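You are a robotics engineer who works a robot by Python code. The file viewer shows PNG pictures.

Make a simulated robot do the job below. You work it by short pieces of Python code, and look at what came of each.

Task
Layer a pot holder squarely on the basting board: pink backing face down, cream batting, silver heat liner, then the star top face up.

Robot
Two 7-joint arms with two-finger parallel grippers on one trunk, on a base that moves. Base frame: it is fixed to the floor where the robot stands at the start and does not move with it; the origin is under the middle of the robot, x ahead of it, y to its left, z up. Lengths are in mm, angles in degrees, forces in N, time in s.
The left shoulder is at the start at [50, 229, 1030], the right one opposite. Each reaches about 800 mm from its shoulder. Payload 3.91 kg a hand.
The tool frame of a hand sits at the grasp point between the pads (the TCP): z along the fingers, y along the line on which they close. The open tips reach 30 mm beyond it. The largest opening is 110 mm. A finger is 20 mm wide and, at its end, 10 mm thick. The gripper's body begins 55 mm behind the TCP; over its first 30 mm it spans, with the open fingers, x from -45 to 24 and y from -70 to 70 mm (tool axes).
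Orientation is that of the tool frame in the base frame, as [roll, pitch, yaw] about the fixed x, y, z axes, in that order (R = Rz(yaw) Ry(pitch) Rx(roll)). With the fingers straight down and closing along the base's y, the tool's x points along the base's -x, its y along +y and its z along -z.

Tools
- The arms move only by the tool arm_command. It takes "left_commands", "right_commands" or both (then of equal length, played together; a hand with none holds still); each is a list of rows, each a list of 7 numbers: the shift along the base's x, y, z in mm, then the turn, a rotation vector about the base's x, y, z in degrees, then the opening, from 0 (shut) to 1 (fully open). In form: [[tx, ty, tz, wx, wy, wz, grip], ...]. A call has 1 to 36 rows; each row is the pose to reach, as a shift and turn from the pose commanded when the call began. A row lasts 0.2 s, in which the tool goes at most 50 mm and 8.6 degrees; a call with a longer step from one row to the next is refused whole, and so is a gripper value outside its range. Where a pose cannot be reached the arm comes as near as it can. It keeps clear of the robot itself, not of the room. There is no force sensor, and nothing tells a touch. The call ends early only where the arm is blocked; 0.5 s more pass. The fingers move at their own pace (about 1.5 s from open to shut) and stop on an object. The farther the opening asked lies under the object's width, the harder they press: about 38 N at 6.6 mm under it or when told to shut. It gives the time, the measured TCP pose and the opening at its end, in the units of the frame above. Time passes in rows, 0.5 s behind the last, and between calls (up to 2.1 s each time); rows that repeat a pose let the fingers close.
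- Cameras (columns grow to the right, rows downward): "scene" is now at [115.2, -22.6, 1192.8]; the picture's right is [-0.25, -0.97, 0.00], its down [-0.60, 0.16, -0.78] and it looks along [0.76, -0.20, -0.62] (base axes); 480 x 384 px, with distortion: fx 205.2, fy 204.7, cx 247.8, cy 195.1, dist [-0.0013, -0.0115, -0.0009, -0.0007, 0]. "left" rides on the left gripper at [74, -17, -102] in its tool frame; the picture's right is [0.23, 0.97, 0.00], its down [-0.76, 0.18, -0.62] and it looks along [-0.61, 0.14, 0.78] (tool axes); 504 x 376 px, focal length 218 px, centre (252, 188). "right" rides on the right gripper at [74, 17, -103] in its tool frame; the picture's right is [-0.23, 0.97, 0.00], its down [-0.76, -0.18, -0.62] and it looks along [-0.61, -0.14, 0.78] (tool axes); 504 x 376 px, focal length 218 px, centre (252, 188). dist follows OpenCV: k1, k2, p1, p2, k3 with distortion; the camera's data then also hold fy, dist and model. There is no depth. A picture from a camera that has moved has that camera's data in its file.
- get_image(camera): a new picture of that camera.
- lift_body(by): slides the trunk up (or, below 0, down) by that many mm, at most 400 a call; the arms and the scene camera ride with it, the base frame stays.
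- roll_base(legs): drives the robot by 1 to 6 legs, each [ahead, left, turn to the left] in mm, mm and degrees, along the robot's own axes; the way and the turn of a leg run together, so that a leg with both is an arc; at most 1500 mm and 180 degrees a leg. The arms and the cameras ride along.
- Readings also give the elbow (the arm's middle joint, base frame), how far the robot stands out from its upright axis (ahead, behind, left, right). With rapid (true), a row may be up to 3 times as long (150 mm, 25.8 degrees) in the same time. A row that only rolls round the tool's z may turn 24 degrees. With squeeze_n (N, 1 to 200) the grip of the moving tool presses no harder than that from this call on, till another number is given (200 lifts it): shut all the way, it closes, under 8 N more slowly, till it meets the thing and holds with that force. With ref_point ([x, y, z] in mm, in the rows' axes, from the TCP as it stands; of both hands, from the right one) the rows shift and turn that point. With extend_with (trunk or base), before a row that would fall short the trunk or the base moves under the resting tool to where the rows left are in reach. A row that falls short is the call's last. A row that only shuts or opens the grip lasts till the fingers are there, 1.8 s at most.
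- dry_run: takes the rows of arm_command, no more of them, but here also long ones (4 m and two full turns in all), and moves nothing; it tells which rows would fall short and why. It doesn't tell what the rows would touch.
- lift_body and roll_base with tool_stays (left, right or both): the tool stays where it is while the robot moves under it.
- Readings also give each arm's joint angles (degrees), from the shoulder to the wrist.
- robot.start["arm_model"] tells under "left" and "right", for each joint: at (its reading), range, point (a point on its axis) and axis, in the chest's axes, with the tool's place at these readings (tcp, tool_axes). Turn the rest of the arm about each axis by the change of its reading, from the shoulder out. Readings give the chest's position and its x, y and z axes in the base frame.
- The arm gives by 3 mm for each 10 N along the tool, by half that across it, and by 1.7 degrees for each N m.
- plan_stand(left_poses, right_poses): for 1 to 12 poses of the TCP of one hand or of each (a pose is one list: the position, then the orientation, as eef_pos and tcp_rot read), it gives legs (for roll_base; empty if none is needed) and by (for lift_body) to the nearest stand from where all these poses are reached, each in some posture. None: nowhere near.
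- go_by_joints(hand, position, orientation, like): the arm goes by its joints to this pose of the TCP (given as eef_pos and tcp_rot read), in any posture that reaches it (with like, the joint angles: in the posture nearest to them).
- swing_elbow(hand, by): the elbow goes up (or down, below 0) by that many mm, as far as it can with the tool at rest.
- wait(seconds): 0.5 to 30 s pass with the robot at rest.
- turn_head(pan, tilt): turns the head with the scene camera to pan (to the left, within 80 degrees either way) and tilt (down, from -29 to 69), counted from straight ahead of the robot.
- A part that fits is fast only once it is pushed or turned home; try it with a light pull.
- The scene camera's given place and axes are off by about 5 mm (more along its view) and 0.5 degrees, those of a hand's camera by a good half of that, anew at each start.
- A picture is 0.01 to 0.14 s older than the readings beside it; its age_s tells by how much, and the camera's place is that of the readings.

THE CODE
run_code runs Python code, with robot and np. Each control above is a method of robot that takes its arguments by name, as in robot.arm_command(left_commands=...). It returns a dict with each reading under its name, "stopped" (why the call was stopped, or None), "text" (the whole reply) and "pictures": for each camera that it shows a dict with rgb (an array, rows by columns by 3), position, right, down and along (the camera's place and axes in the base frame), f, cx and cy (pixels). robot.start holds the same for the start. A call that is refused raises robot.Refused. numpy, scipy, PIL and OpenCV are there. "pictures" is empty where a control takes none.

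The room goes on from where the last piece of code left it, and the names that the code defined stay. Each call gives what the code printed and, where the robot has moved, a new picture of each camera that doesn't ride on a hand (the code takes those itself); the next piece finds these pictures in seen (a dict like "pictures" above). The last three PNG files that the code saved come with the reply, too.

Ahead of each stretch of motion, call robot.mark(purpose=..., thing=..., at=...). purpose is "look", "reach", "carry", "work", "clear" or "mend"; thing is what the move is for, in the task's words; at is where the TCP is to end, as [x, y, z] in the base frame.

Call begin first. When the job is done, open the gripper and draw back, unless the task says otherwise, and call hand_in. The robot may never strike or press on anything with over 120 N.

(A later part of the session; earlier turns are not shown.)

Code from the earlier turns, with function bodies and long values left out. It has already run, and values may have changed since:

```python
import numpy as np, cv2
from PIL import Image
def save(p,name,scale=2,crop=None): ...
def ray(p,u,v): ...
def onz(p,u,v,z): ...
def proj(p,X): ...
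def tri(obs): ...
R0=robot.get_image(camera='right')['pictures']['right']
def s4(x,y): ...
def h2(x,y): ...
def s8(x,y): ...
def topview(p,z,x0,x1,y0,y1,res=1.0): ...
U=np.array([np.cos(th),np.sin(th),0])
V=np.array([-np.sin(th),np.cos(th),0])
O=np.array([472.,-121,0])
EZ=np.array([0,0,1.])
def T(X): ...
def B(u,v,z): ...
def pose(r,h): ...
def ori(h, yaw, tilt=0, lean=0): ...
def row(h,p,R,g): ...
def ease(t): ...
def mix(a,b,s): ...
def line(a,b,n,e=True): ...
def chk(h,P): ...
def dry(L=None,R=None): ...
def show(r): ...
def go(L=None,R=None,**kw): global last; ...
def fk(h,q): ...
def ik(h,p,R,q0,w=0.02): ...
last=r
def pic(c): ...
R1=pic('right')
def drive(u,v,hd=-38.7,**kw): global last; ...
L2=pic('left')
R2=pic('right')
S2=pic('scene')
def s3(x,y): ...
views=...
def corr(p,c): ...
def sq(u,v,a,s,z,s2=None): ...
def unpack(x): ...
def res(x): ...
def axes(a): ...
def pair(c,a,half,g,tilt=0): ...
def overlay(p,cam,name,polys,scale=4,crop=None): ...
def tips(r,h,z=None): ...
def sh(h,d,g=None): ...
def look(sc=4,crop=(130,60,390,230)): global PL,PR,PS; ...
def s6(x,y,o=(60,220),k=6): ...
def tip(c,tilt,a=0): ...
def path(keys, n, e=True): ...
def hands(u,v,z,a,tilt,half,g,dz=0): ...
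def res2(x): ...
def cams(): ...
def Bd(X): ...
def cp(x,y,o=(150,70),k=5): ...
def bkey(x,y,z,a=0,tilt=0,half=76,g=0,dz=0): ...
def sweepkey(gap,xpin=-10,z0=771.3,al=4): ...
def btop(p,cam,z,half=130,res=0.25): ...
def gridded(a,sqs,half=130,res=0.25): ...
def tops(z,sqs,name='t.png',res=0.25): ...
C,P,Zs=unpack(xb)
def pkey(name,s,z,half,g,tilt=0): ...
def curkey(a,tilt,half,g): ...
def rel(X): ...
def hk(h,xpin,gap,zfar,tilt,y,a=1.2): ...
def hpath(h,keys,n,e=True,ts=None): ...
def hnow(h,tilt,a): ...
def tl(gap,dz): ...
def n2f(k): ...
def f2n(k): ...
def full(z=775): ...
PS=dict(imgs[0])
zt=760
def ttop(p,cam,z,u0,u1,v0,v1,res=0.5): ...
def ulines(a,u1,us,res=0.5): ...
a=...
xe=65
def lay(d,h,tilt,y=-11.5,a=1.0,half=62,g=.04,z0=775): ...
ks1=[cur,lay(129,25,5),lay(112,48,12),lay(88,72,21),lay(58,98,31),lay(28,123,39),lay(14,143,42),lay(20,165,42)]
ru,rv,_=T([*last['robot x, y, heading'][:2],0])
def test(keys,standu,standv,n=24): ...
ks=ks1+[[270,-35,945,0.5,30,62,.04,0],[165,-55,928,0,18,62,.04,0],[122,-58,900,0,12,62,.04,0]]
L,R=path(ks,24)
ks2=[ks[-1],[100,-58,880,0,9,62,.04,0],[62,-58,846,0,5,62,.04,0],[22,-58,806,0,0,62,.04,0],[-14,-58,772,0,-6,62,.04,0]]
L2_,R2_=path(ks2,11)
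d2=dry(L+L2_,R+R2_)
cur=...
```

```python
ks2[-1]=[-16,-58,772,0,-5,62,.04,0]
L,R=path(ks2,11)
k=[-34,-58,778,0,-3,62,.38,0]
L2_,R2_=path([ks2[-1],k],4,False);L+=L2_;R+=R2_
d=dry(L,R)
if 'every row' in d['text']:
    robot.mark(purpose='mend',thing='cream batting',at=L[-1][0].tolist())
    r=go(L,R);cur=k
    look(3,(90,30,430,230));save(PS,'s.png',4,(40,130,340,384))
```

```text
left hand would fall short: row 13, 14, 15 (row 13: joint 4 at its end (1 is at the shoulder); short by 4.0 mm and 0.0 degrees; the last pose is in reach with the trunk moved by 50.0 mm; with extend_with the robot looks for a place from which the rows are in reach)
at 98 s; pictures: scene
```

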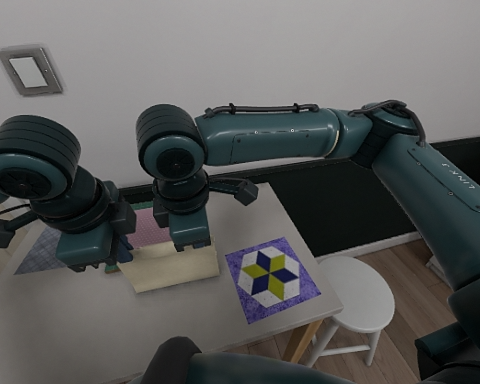

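```python
ks2[-1]=[-16,-58,772,0,-9,62,.04,0]
L,R=path(ks2,11)
k=[-34,-58,778,0,-11,62,.38,0]
L2_,R2_=path([ks2[-1],k],4,False);L+=L2_;R+=R2_
d=dry(L,R)
if 'every row' in d['text']:
    robot.mark(purpose='mend',thing='cream batting',at=L[-1][0].tolist())
    r=go(L,R);cur=k
    look(3,(90,30,430,230));save(PS,'s.png',4,(40,130,340,384))
```

```text
every row is in reach
left T [-27.9   3.  808.4] cmdT [-28.3   4.  807.4] rot err 0.14 gap 42.1 q [73.3, 41.8, -86.8, 141.8, 86.8, -93.0, 9.9] elb [ 34. 300. 976.]
right T [ -27.8 -120.9  806. ] cmdT [ -28.3 -120.   807.4] rot err 0.3 gap 41.9 q [79.0, 14.4, -92.1, 126.1, 88.6, -88.4, 21.8] elb [  98. -407.  982.]
stopped None clock 102.2 base [204.2, -55.8, -39.0] chest z 1045.1
at 103 s; pictures: scene, h.png, s.png
```

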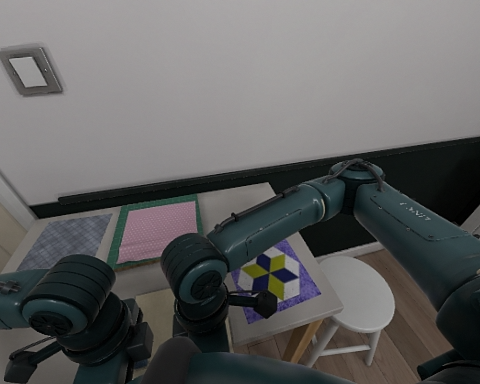

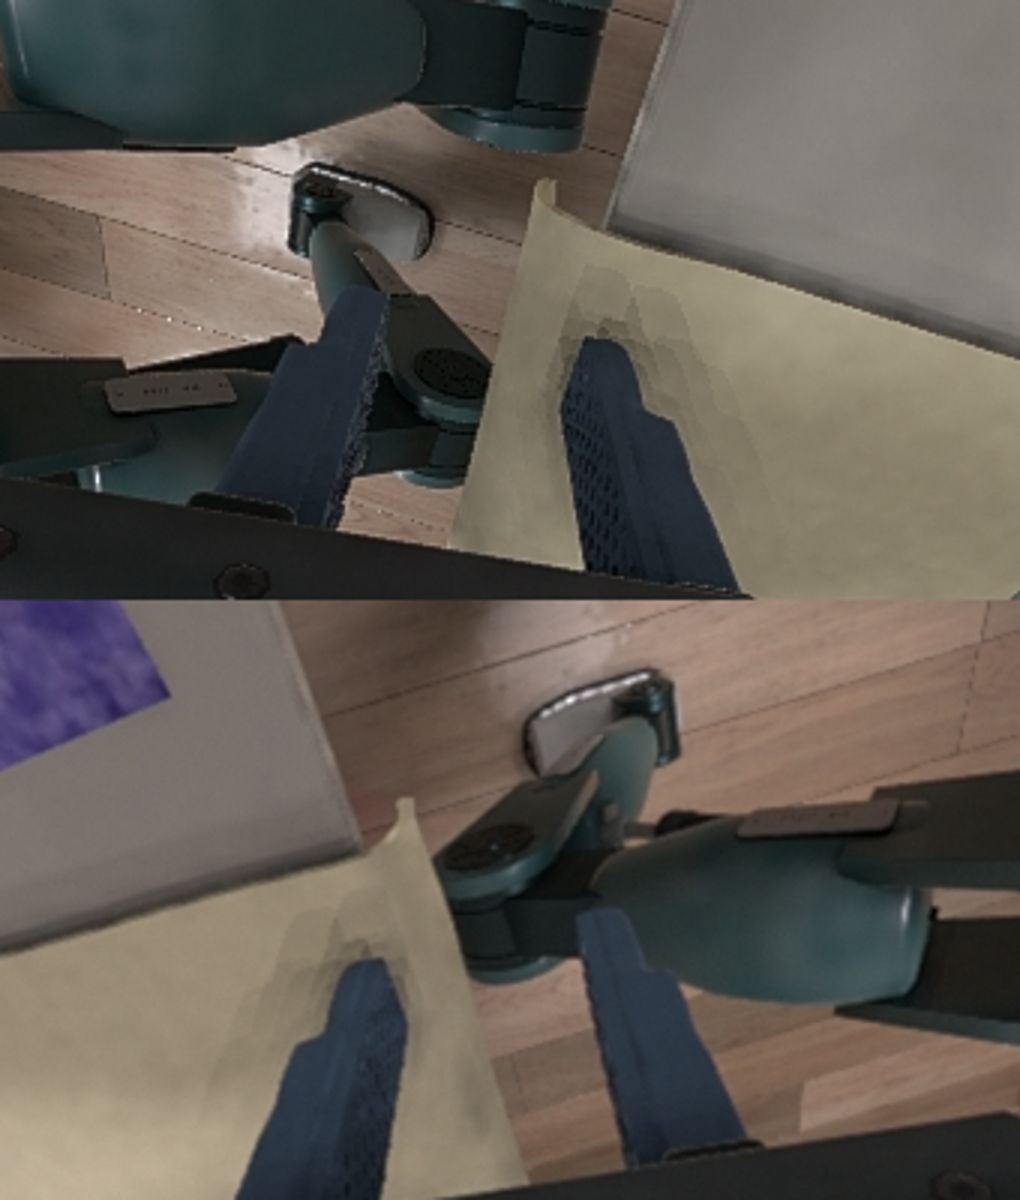

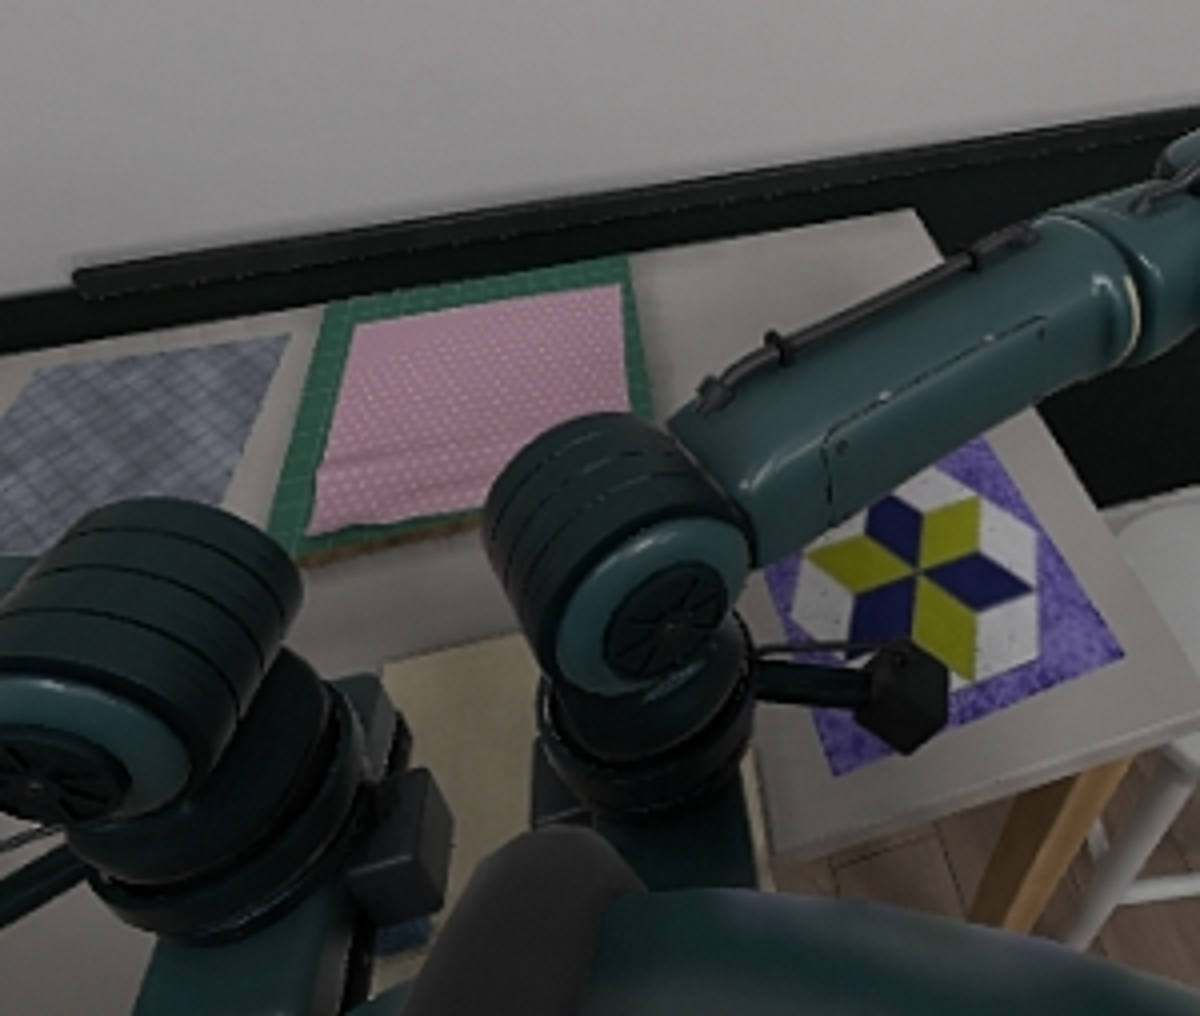

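```python
ks=[cur,[-20,-58,800,0,-8,62,.36,0],[130,-40,835,0,5,62,.15,0],bkey(22,-9,800,-1,15,62,0.03)]
L,R=path(ks,15);print(chk('left',L),chk('right',R));d=dry(L,R)
if 'every row' in d['text']:
    robot.mark(purpose='mend',thing='pink backing',at=L[-1][0].tolist())
    r=go(L,R);cur=ks[-1]
    PL=pic('left');PR=pic('right');PS=pic('scene')
    tops(772.5,[(0,0,235,(255,255,0)),(0,0,200,(0,255,255))])
    save(PS,'s.png',4,(40,130,340,384))
```

```text
(np.float64(39.32828519264389), np.float64(2.952867148900254)) (np.float64(39.328285192643925), np.float64(2.952867148900254))
every row is in reach
left T [331.3  43.5 829.5] cmdT [331.5  47.  829. ] rot err 0.24 gap 3.8 q [82.0, 32.4, -83.1, 82.1, 71.3, -81.9, -40.1] elb [  74.  257. 1008.]
right T [332.5 -76.8 829.8] cmdT [331.7 -77.  829. ] rot err 0.44 gap 4.2 q [86.8, -1.3, -90.4, 56.9, 74.9, -80.4, -30.5] elb [ 109. -322. 1024.]
stopped None clock 106.6 base [204.2, -55.8, -39.0] chest z 1043.2
at 107 s; pictures: scene, t.png, s.png
```

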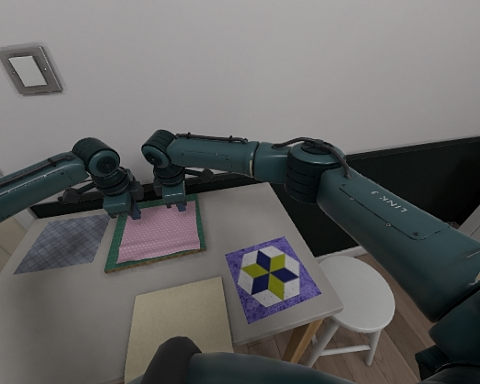

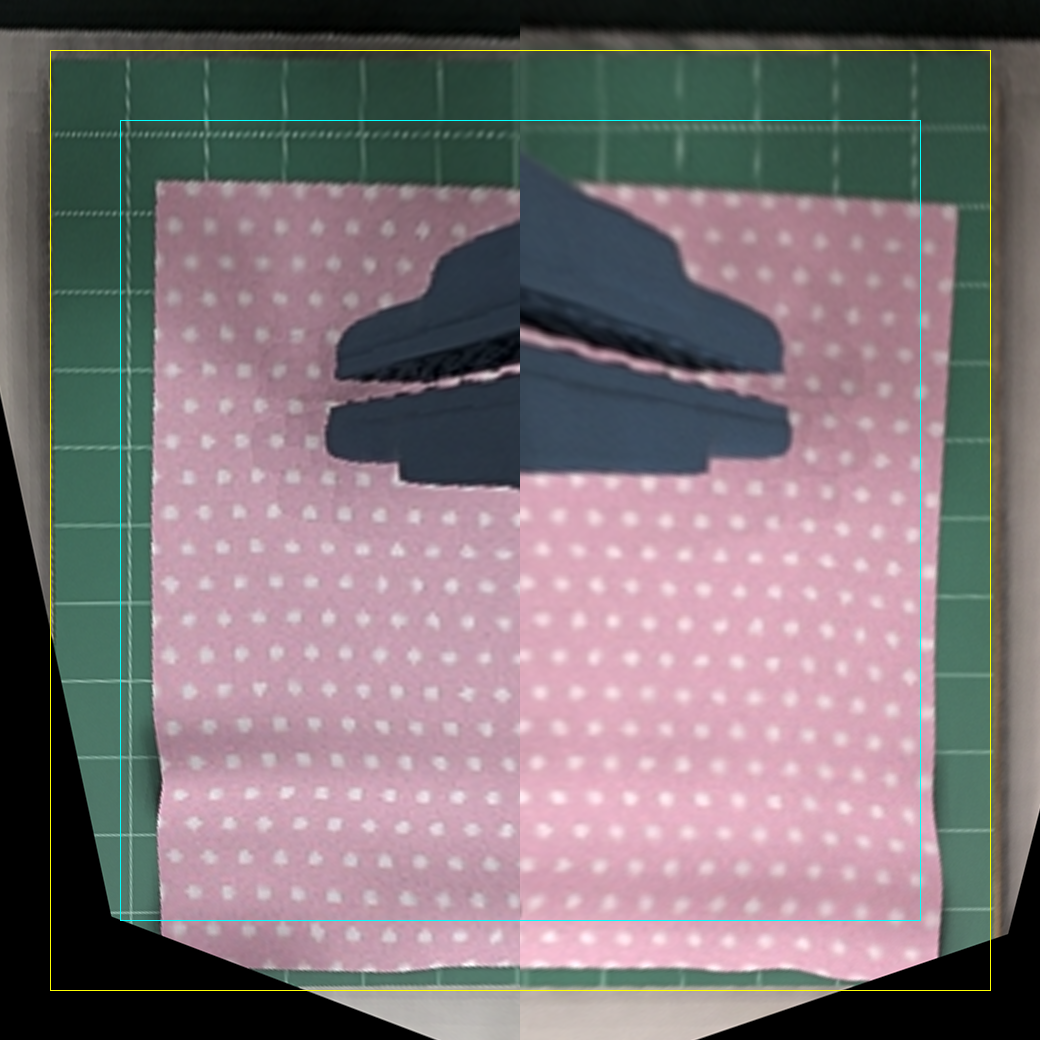

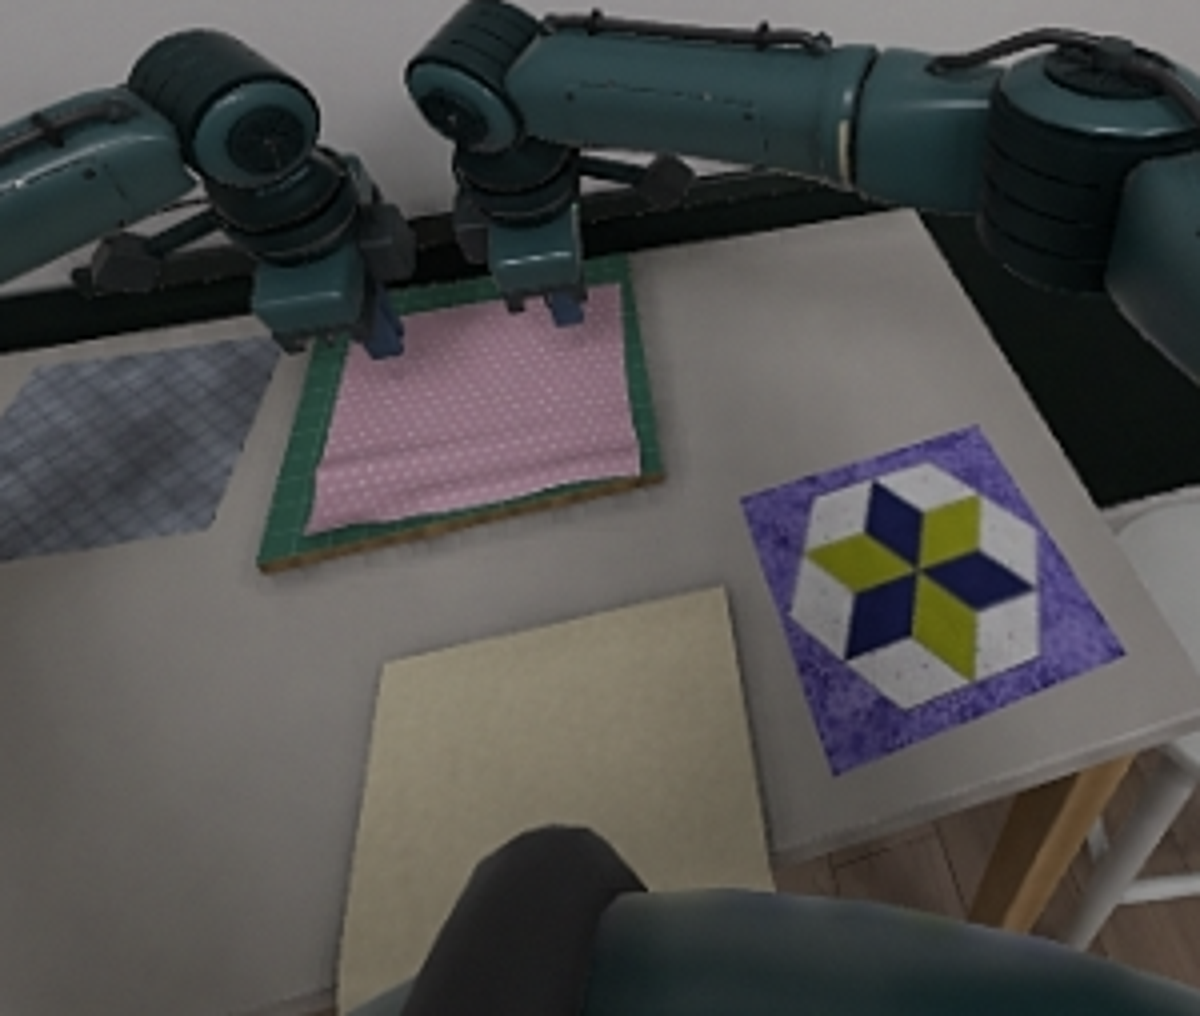

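```python
ks=[cur,bkey(22,-8,773.3,-1.2,15,62,0.03)]
L,R=path(ks,4)
k=bkey(39,1.2,773.3,0.2,16,62.3,0.03)
L2_,R2_=path([ks[-1],k],5);L+=L2_;R+=R2_
d=dry(L,R)
if 'every row' in d['text']:
    robot.mark(purpose='mend',thing='pink backing',at=L[-1][0].tolist())
    r=go(L,R);cur=k
    PL=pic('left');PR=pic('right');PS=pic('scene')
    tops(772.5,[(0,0,235,(255,255,0)),(0,0,200,(0,255,255))])
    Image.fromarray(gridded(btop(PS,'scene',772.5),[(0,0,235,(255,255,0)),(0,0,200,(0,255,255))])).save('s.png')
```

```text
every row is in reach
left T [345.9  57.1 805.5] cmdT [346.5  57.7 802.1] rot err 0.28 gap 3.4 q [80.7, 32.0, -84.8, 77.8, 70.6, -77.6, -41.7] elb [ 71. 255. 997.]
right T [349.1 -67.9 804.5] cmdT [349.3 -66.9 802.1] rot err 0.24 gap 4.1 q [85.1, -5.8, -92.5, 47.8, 75.0, -75.8, -35.6] elb [ 105. -298. 1014.]
stopped None clock 108.8 base [204.2, -55.8, -39.0] chest z 1040.2
at 109 s; pictures: scene, t.png, s.png
```

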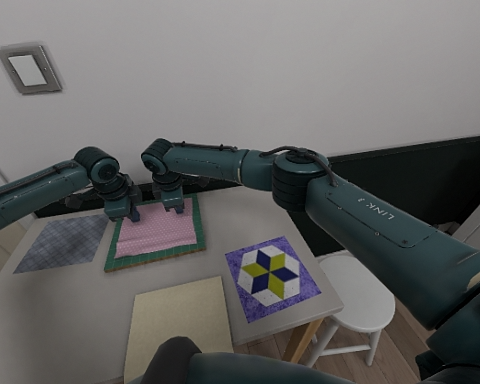

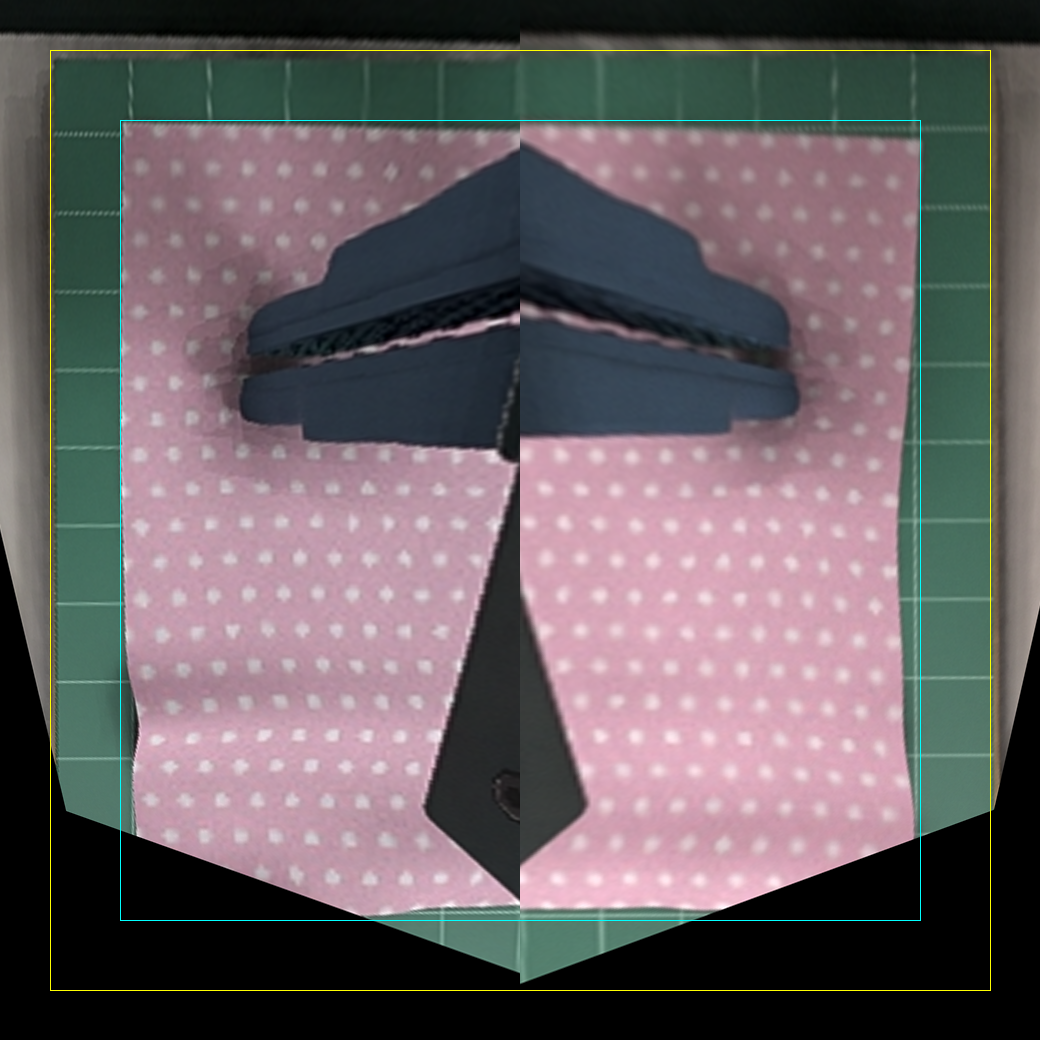

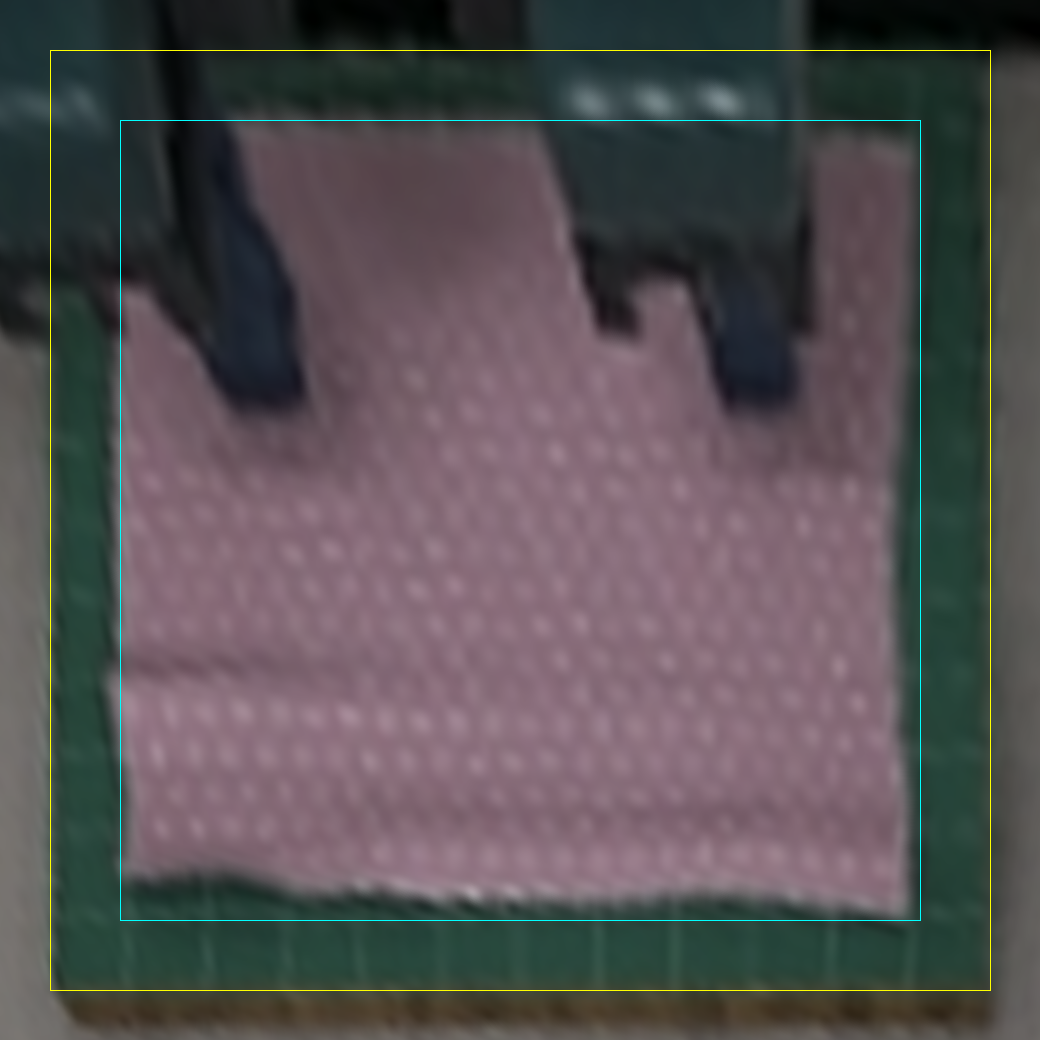

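```python
ks=[cur,bkey(39,1.2,790,0.2,16,62.3,0.05),[280,-75,850,0,30,62,0.3,0]]
L,R=path(ks,8);d=dry(L,R)
if 'every row' in d['text']:
    robot.mark(purpose='clear',thing='pink backing',at=L[-1][0].tolist())
    r=go(L,R);cur=ks[-1]
    robot.mark(purpose='reach',thing='cream batting',at=B(110,50,876).tolist())
    r=drive(-415,-52)
    cur=curkey(0,30,62,.3);print(np.round(cur,1))
    ks=[cur,[0,-45,835,0,55,62,.45,0],[-65,-58,790,0,78,62,.55,0],[-75,-58,748,0,88,62,.55,0]]
    L,R=path(ks,15);print(chk('left',L),chk('right',R));d=dry(L,R)
    if 'every row' in d['text']:
        robot.mark(purpose='reach',thing='cream batting',at=L[-1][0].tolist())
        r=go(L,R);cur=ks[-1]
    look(2,(0,0,504,280));save(PS,'s.png',3)
```

```text
every row is in reach
left T [264.5 -13.6 876.5] cmdT [265. -13. 876.] rot err 0.22 gap 33.1 q [84.2, 34.3, -84.5, 108.4, 57.4, -85.2, -16.0] elb [  68.  270. 1024.]
right T [ 263.6 -136.8  873.8] cmdT [ 265. -137.  876.] rot err 0.25 gap 33.1 q [91.6, 18.9, -93.6, 99.7, 60.9, -82.4, -6.3] elb [  99. -429. 1056.]
stopped None clock 111.1 base [204.2, -55.8, -39.0] chest z 1050.2
leg [-165.40354522624565, 64.12318932395183, 0.29999999999999716]
left T [101.8  52.4 877.1] cmdT [101.8  52.4 877.1] rot err 0.0 gap 33.1 q [84.2, 34.3, -84.5, 108.4, 57.4, -85.2, -16.0] elb [ -97.  335. 1025.]
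right T [ 99.4 -71.6 875. ] cmdT [ 99.4 -71.6 875. ] rot err 0.0 gap 33.1 q [91.6, 18.8, -93.6, 99.7, 60.9, -82.4, -6.3] elb [ -64. -364. 1054.]
stopped None clock 112.8 base [116.0, 92.6, -38.7] chest z 1049.3
base T [-411.4  -55.9    0. ] -38.7
[ 1.156e+02 -9.600e+00  8.501e+02  0.000e+00  3.000e+01  6.200e+01
  3.000e-01  0.000e+00]
(np.float64(28.3231372728194), np.float64(6.80746539022994)) (np.float64(28.3231372728194), np.float64(6.80746539022994))
left hand would fall short: row 10, 11, 12, 13, 14, 15 (row 10: the arm would meet the robot's body; short by 15.0 mm and 4.0 degrees; no clear posture reaches the last pose from here; it does with the base -71.0 mm ahead and 71.0 to the left; it does with the tool turned by [19.0, 23.0, 0.0] degrees about the base axes; with extend_with the robot looks for a place from which the rows are in reach)
right hand would fall short: row 10, 11, 12, 13, 14, 15 (row 10: the arm would meet the robot's body; short by 14.0 mm and 4.0 degrees; no clear posture reaches the last pose from here; it does with the base -71.0 mm ahead and 71.0 to the left; it does with the tool turned by [13.0, 17.0, -21.0] degrees about the base axes; with extend_with the robot looks for a place from which the rows are in reach)
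at 113 s; pictures: scene, h.png, s.png
```

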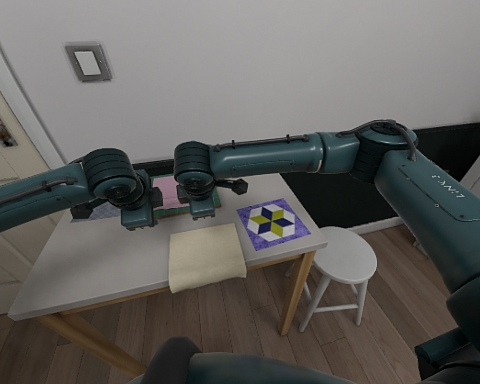

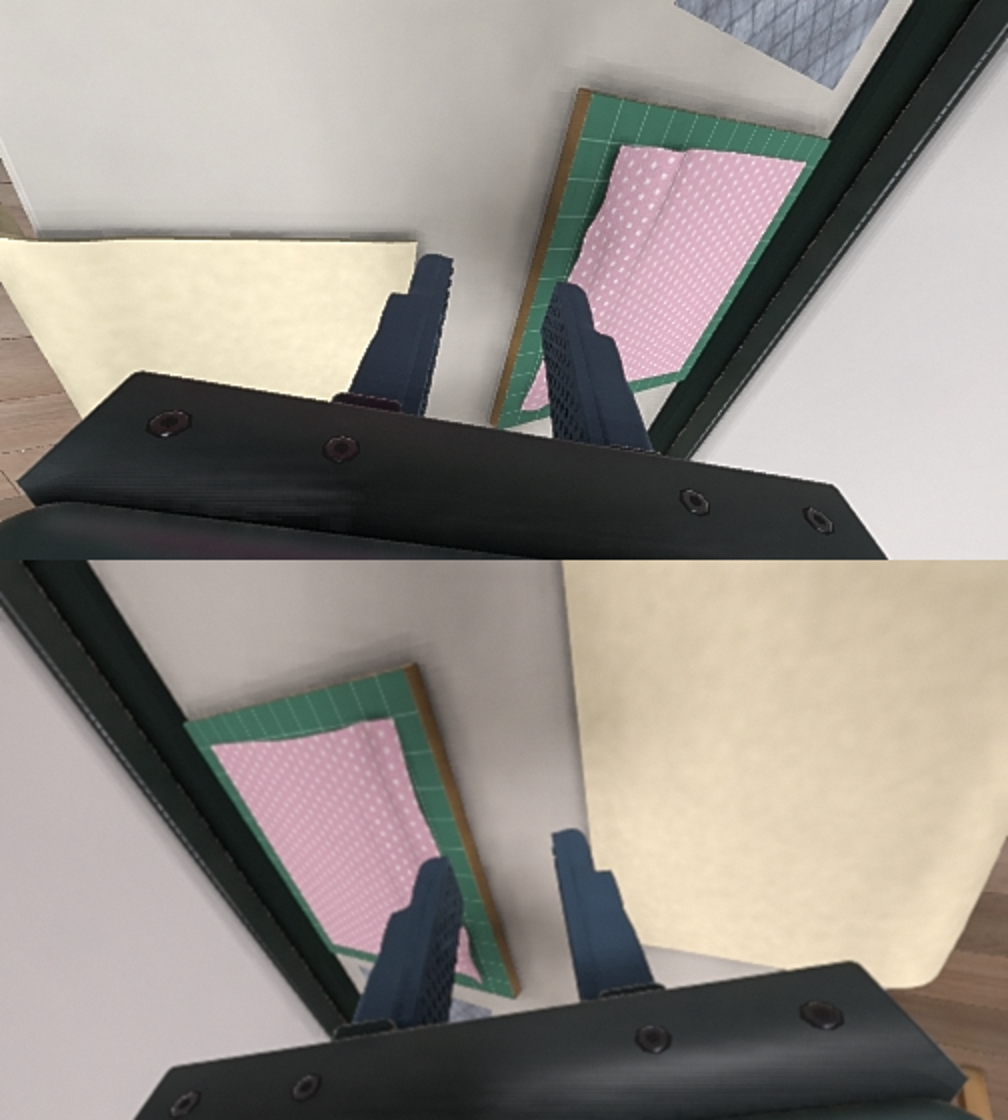

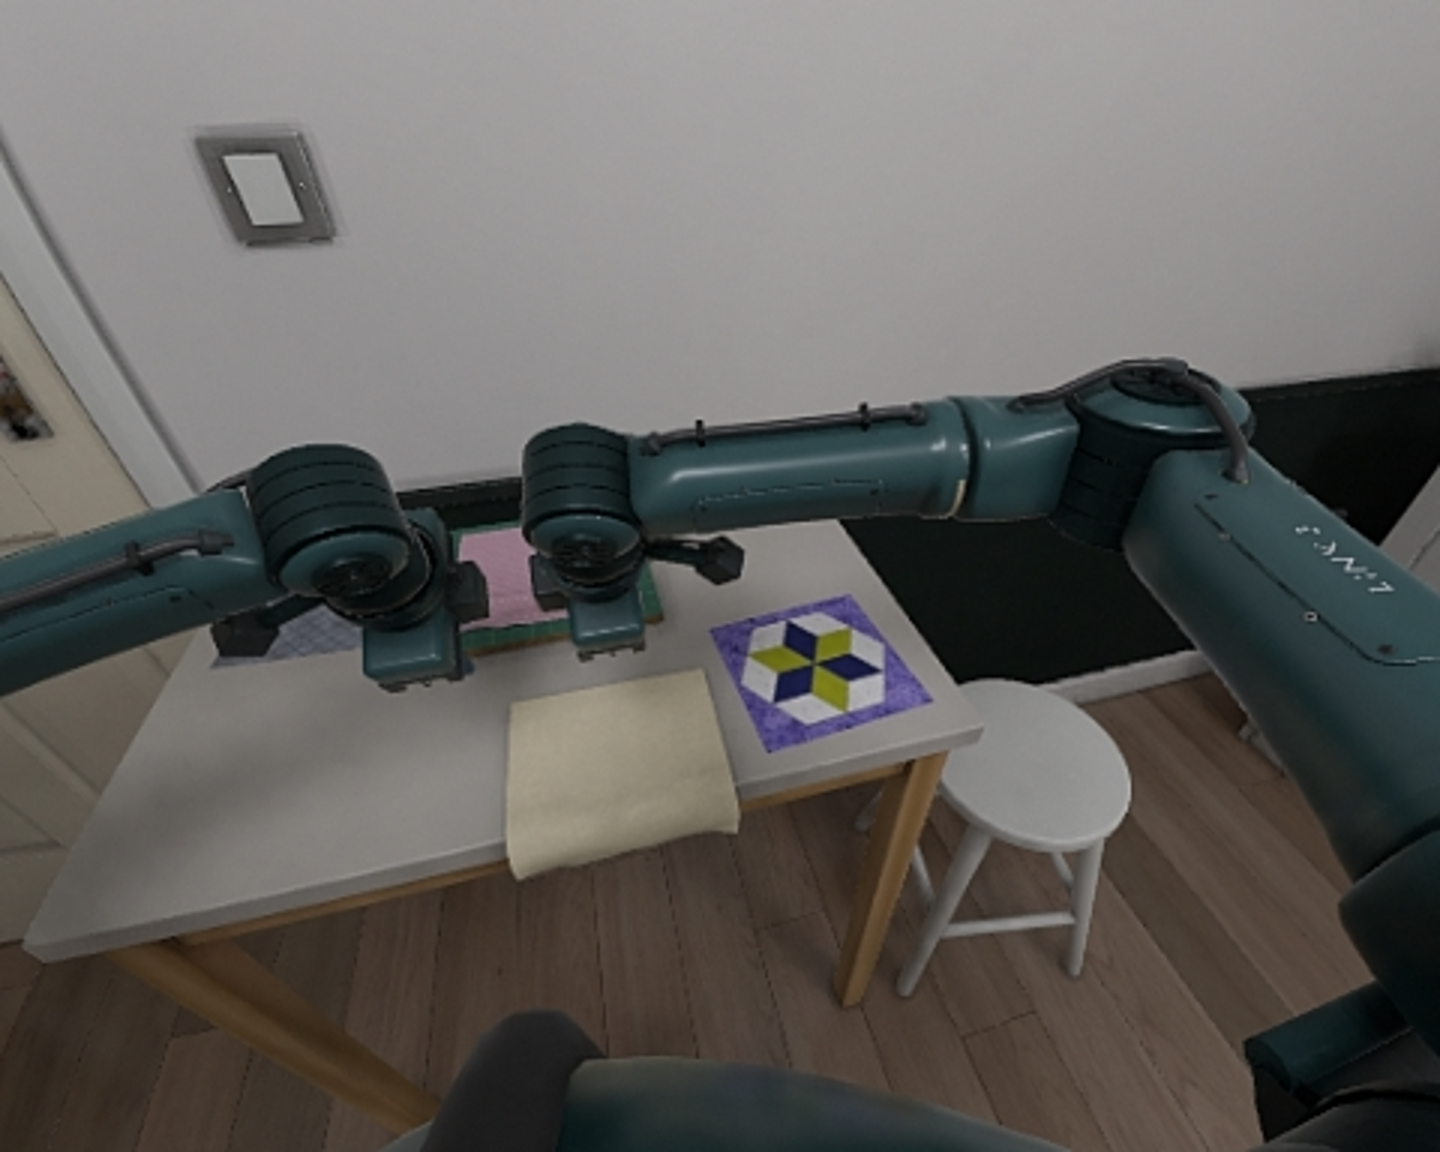

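```python
qs,ql_,qr_=cams()
def onu(p,u,v,U0):
    o,d=ray(p,u,v);return T(o+d*(U0-T(o)[0])/(d@U))
save(PS,'s.png',10,(155,210,265,305))
for c in [(520,879),(570,866),(640,848),(700,830),(738,832)]:
    print([onu(qs,*s3(*c),U0).round(0).tolist() for U0 in(-25,-32,-40)])
print('far corners',T(onz(qs,*s3(512,703),763.5)).round(1),T(onz(qs,*s3(704,670),763.5)).round(1),T(onz(ql_,*h2(418,241),763.5)).round(1))
print('table bottom',[onu(qs,*s3(*c),-15).round(0).tolist() for c in[(300,898),(300,912),(850,757),(850,771)]])
print('apron',[onu(qs,*s3(*c),U0).round(0).tolist() for c in[(400,898)] for U0 in (0,15)])
def lowkey(ut,zt,tilt,gap,v=-58,half=62,a=0):
    # key from the lower finger's inner tip corner
    t=np.radians(tilt);return [ut+gap/2*np.cos(t),v,zt+gap/2*np.sin(t),a,tilt,half,gap/110,0]
for ks in ([cur,[10,-50,835,0,48,62,.6,0],lowkey(-50,760,58,85),lowkey(-48,715,62,85),lowkey(-14,712,68,85),lowkey(-24,738,78,70),lowkey(-28,757,80,40)],):
    L,R=path(ks,28,False);print(chk('left',L));dry(L,R)
```

```text
[[-25.0, 33.0, 715.0], [-32.0, 30.0, 727.0], [-40.0, 27.0, 742.0]]
[[-25.0, -7.0, 716.0], [-32.0, -9.0, 728.0], [-40.0, -11.0, 743.0]]
[[-25.0, -64.0, 717.0], [-32.0, -65.0, 730.0], [-40.0, -65.0, 744.0]]
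[[-25.0, -116.0, 722.0], [-32.0, -115.0, 734.0], [-40.0, -114.0, 749.0]]
[[-25.0, -149.0, 703.0], [-32.0, -147.0, 716.0], [-40.0, -145.0, 731.0]]
far corners [122.3  30.8 763.5] [ 117.1 -151.9  763.5] [120.9  32.6 763.5]
table bottom [[-15.0, 184.0, 745.0], [-15.0, 192.0, 726.0], [-15.0, -252.0, 762.0], [-15.0, -255.0, 740.0]]
apron [[-0.0, 136.0, 686.0], [15.0, 147.0, 660.0]]
(np.float64(14.188268388314299), np.float64(3.595747362757729))
every row is in reach
at 113 s; pictures: scene, s.png
```

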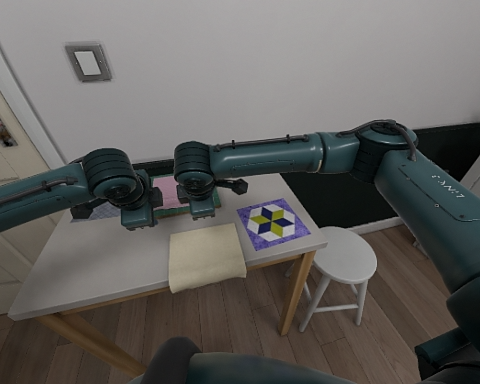

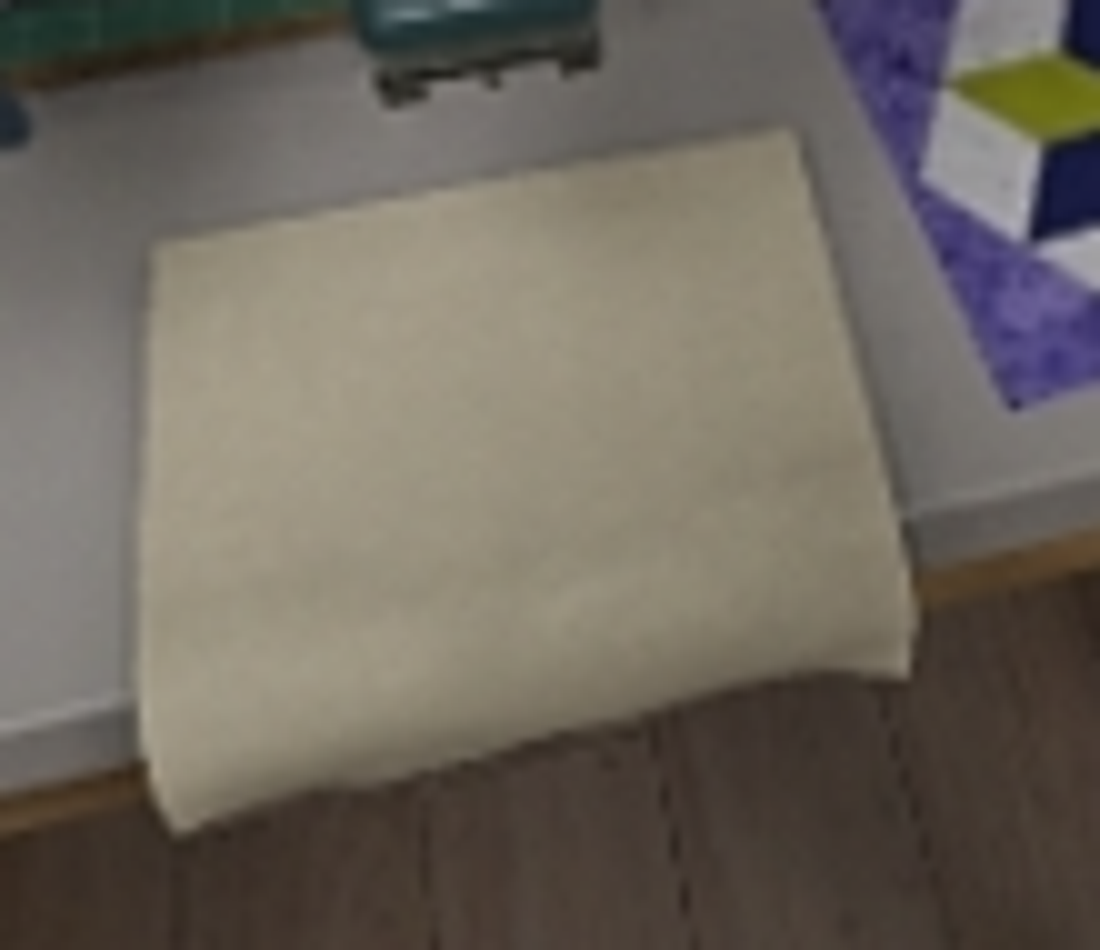

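```python
ks=[cur,[10,-50,835,-0.5,48,62,.6,0],lowkey(-50,765,58,85,-60,62,-1),lowkey(-48,712,63,85,-60,62,-1)]
L,R=path(ks,14);print(chk('left',L));d=dry(L,R)
if 'every row' in d['text']:
    robot.mark(purpose='reach',thing='cream batting',at=L[-1][0].tolist())
    r=go(L,R);cur=ks[-1]
    look(4,(120,20,390,210));save(PS,'s.png',6,(120,200,300,384))
```

```text
(np.float64(26.11011111650058), np.float64(4.471245537635384))
every row is in reach
left T [-55.3   1.7 763.3] cmdT [-54.3   2.5 763.5] rot err 0.32 gap 84.9 q [67.6, 19.8, -120.0, 129.6, -6.2, -108.9, 25.8] elb [-93. 264. 927.]
right T [ -56.6 -121.7  762.7] cmdT [ -56.5 -121.5  763.5] rot err 0.14 gap 85.6 q [75.9, 15.6, -127.6, 130.1, 1.6, -110.6, 37.1] elb [ -72. -352.  966.]
stopped None clock 116.2 base [115.7, 93.1, -38.7] chest z 1050.3
at 116 s; pictures: scene, h.png, s.png
```

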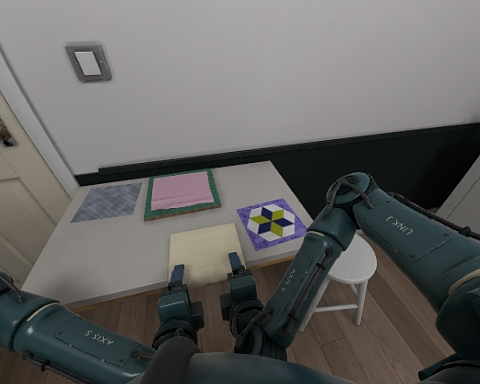

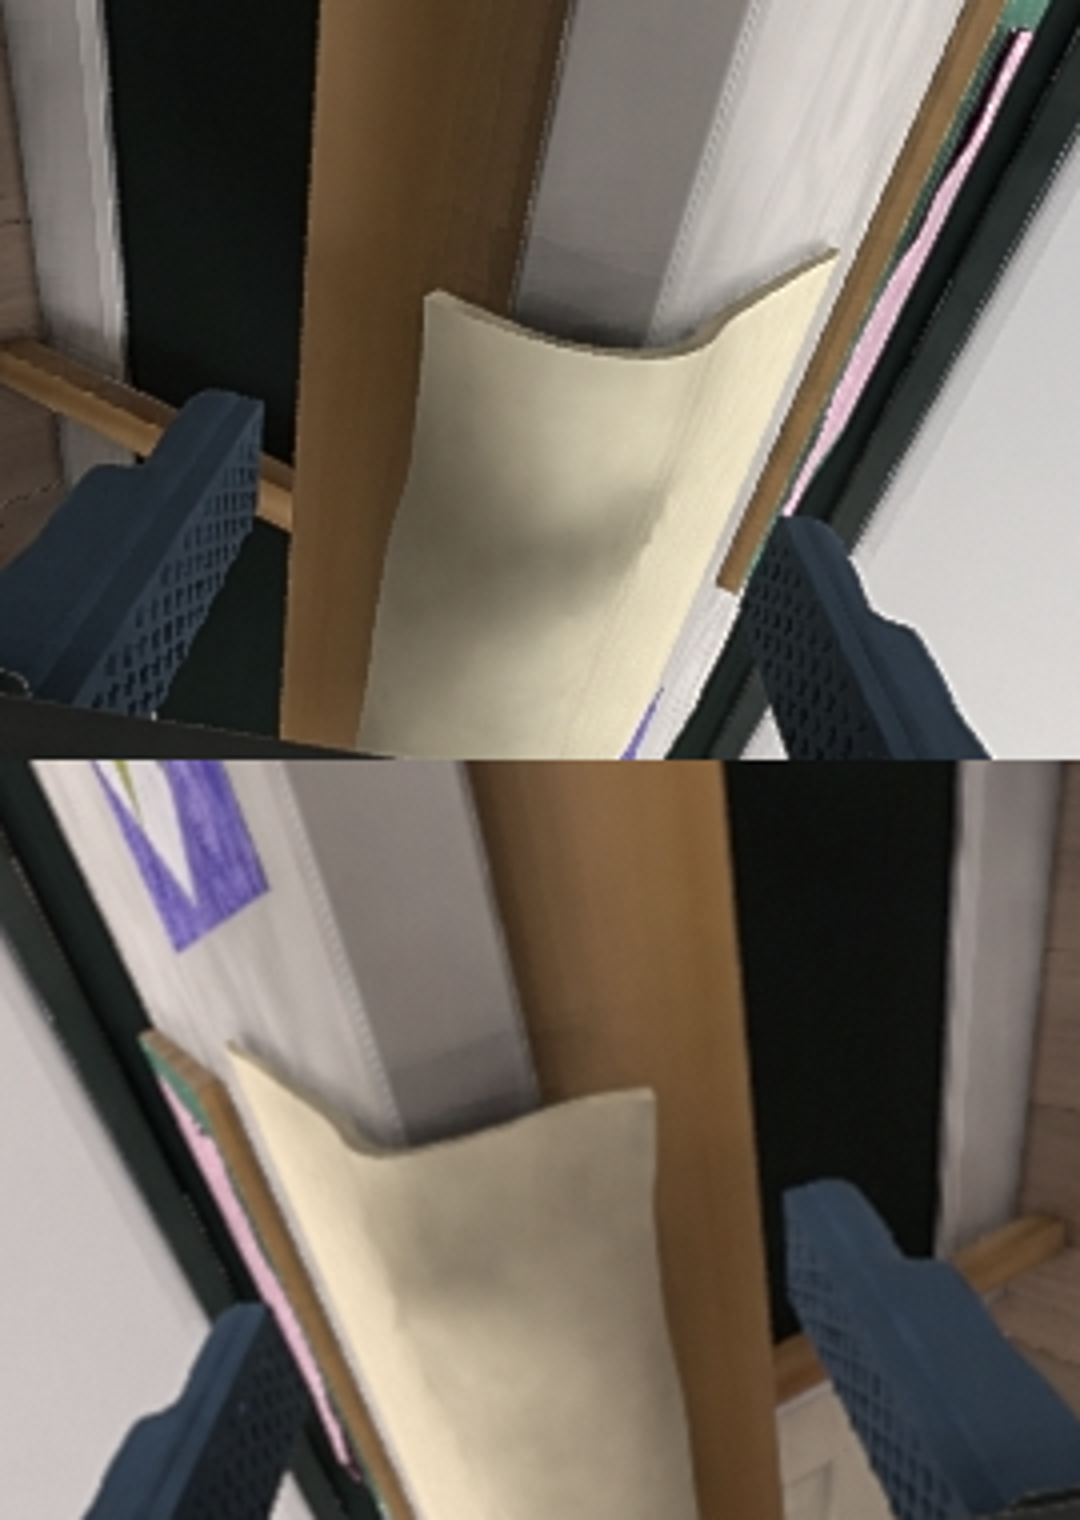

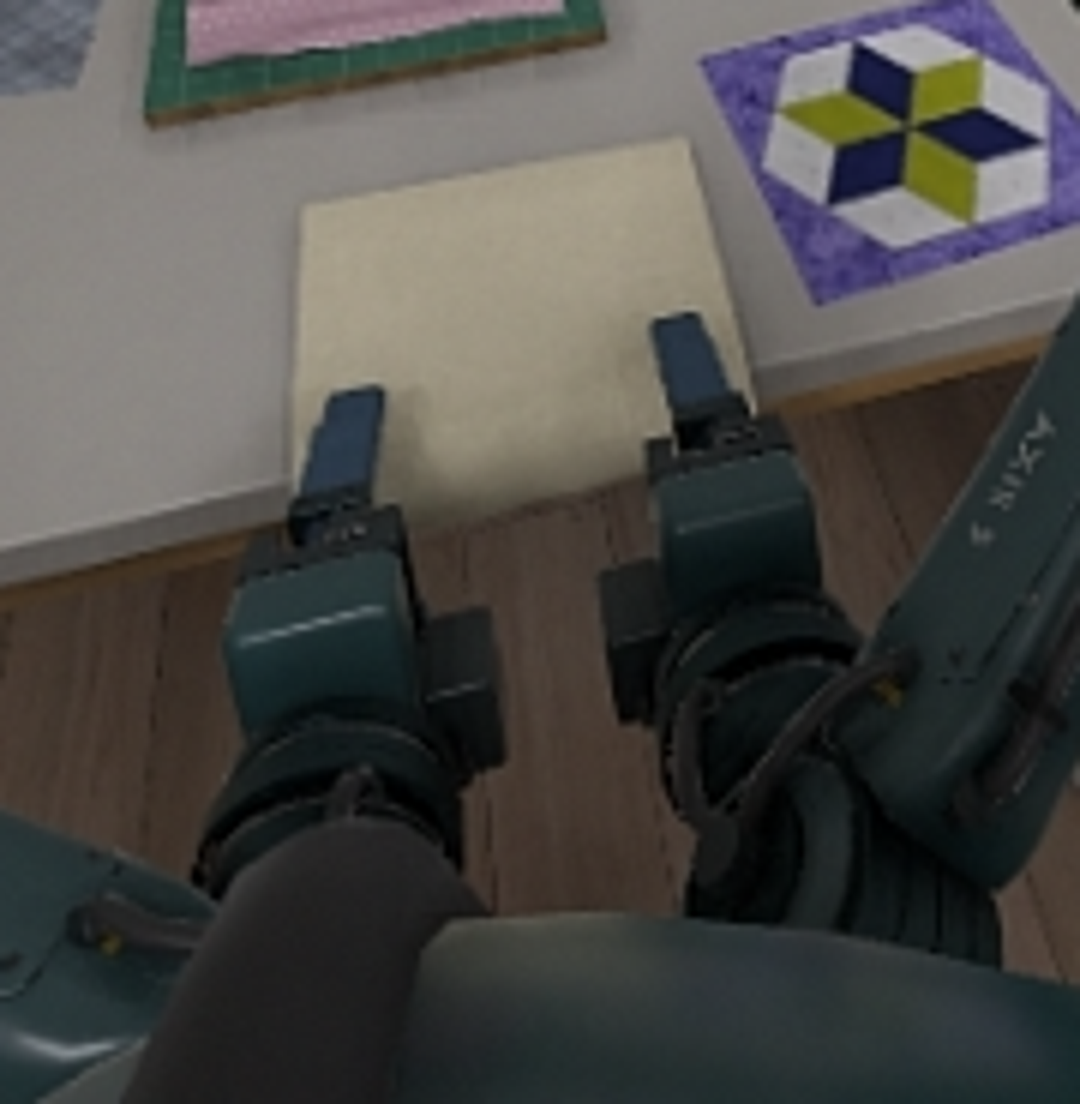

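```python
qs,ql_,qr_=cams()
def onv(p,u,v,V0):
    o,d=ray(p,u,v);return T(o+d*(V0-T(o)[1])/(d@V))
o=(120,20)
for V0 in (33,36): print('L',V0,[onv(ql_,*cp(*c,o,4),V0)[[0,2]].round(0).tolist() for c in[(428,296),(520,340),(610,360),(690,355),(720,325),(837,254)]])
for V0 in (-146,-149): print('R',V0,[onv(qr_,*cp(c[0],c[1]-760,o,4),V0)[[0,2]].round(0).tolist() for c in[(652,1092),(560,1108),(470,1140),(385,1158),(340,1140),(228,1047)]])
print('table edge L',[onu(ql_,*cp(*c,o,4),-15).round(1).tolist() for c in[(690,190),(540,170)]],'R',[onu(qr_,*cp(c[0],c[1]-760,o,4),-15).round(1).tolist() for c in[(360,1010),(510,970)]])
for U0 in (-25,-30,-35): print(U0,'edge L',[onu(ql_,*cp(*c,o,4),U0).round(0).tolist() for c in[(428,296),(412,470),(380,610),(360,730)]],'R',[onu(qr_,*cp(c[0],c[1]-760,o,4),U0).round(0).tolist() for c in[(652,1092),(657,1230),(680,1370),(695,1500)]])
save(PL,'l.png',8,(300,0,420,160))
```

```text
L 33 [[-40.0, 731.0], [-42.0, 748.0], [-36.0, 759.0], [-20.0, 766.0], [2.0, 765.0], [105.0, 767.0]]
L 36 [[-48.0, 736.0], [-50.0, 751.0], [-44.0, 762.0], [-30.0, 769.0], [-10.0, 767.0], [86.0, 769.0]]
R -146 [[-30.0, 719.0], [-20.0, 732.0], [-17.0, 748.0], [-9.0, 761.0], [10.0, 763.0], [141.0, 761.0]]
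R -149 [[-38.0, 724.0], [-28.0, 736.0], [-26.0, 751.0], [-19.0, 763.0], [-0.0, 765.0], [122.0, 763.0]]
table edge L [[-15.0, 53.3, 757.3], [-15.0, 49.1, 733.1]] R [[-15.0, -169.7, 758.1], [-15.0, -167.7, 732.7]]
-25 edge L [[-25.0, 28.0, 722.0], [-25.0, -3.0, 724.0], [-25.0, -37.0, 722.0], [-25.0, -74.0, 721.0]] R [[-25.0, -144.0, 716.0], [-25.0, -120.0, 720.0], [-25.0, -87.0, 720.0], [-25.0, -50.0, 721.0]]
-30 edge L [[-30.0, 30.0, 725.0], [-30.0, -0.0, 727.0], [-30.0, -33.0, 725.0], [-30.0, -68.0, 724.0]] R [[-30.0, -146.0, 719.0], [-30.0, -122.0, 723.0], [-30.0, -91.0, 722.0], [-30.0, -56.0, 724.0]]
-35 edge L [[-35.0, 31.0, 728.0], [-35.0, 3.0, 730.0], [-35.0, -29.0, 728.0], [-35.0, -62.0, 727.0]] R [[-35.0, -148.0, 722.0], [-35.0, -125.0, 725.0], [-35.0, -95.0, 725.0], [-35.0, -61.0, 727.0]]
at 116 s; pictures: l.png
```

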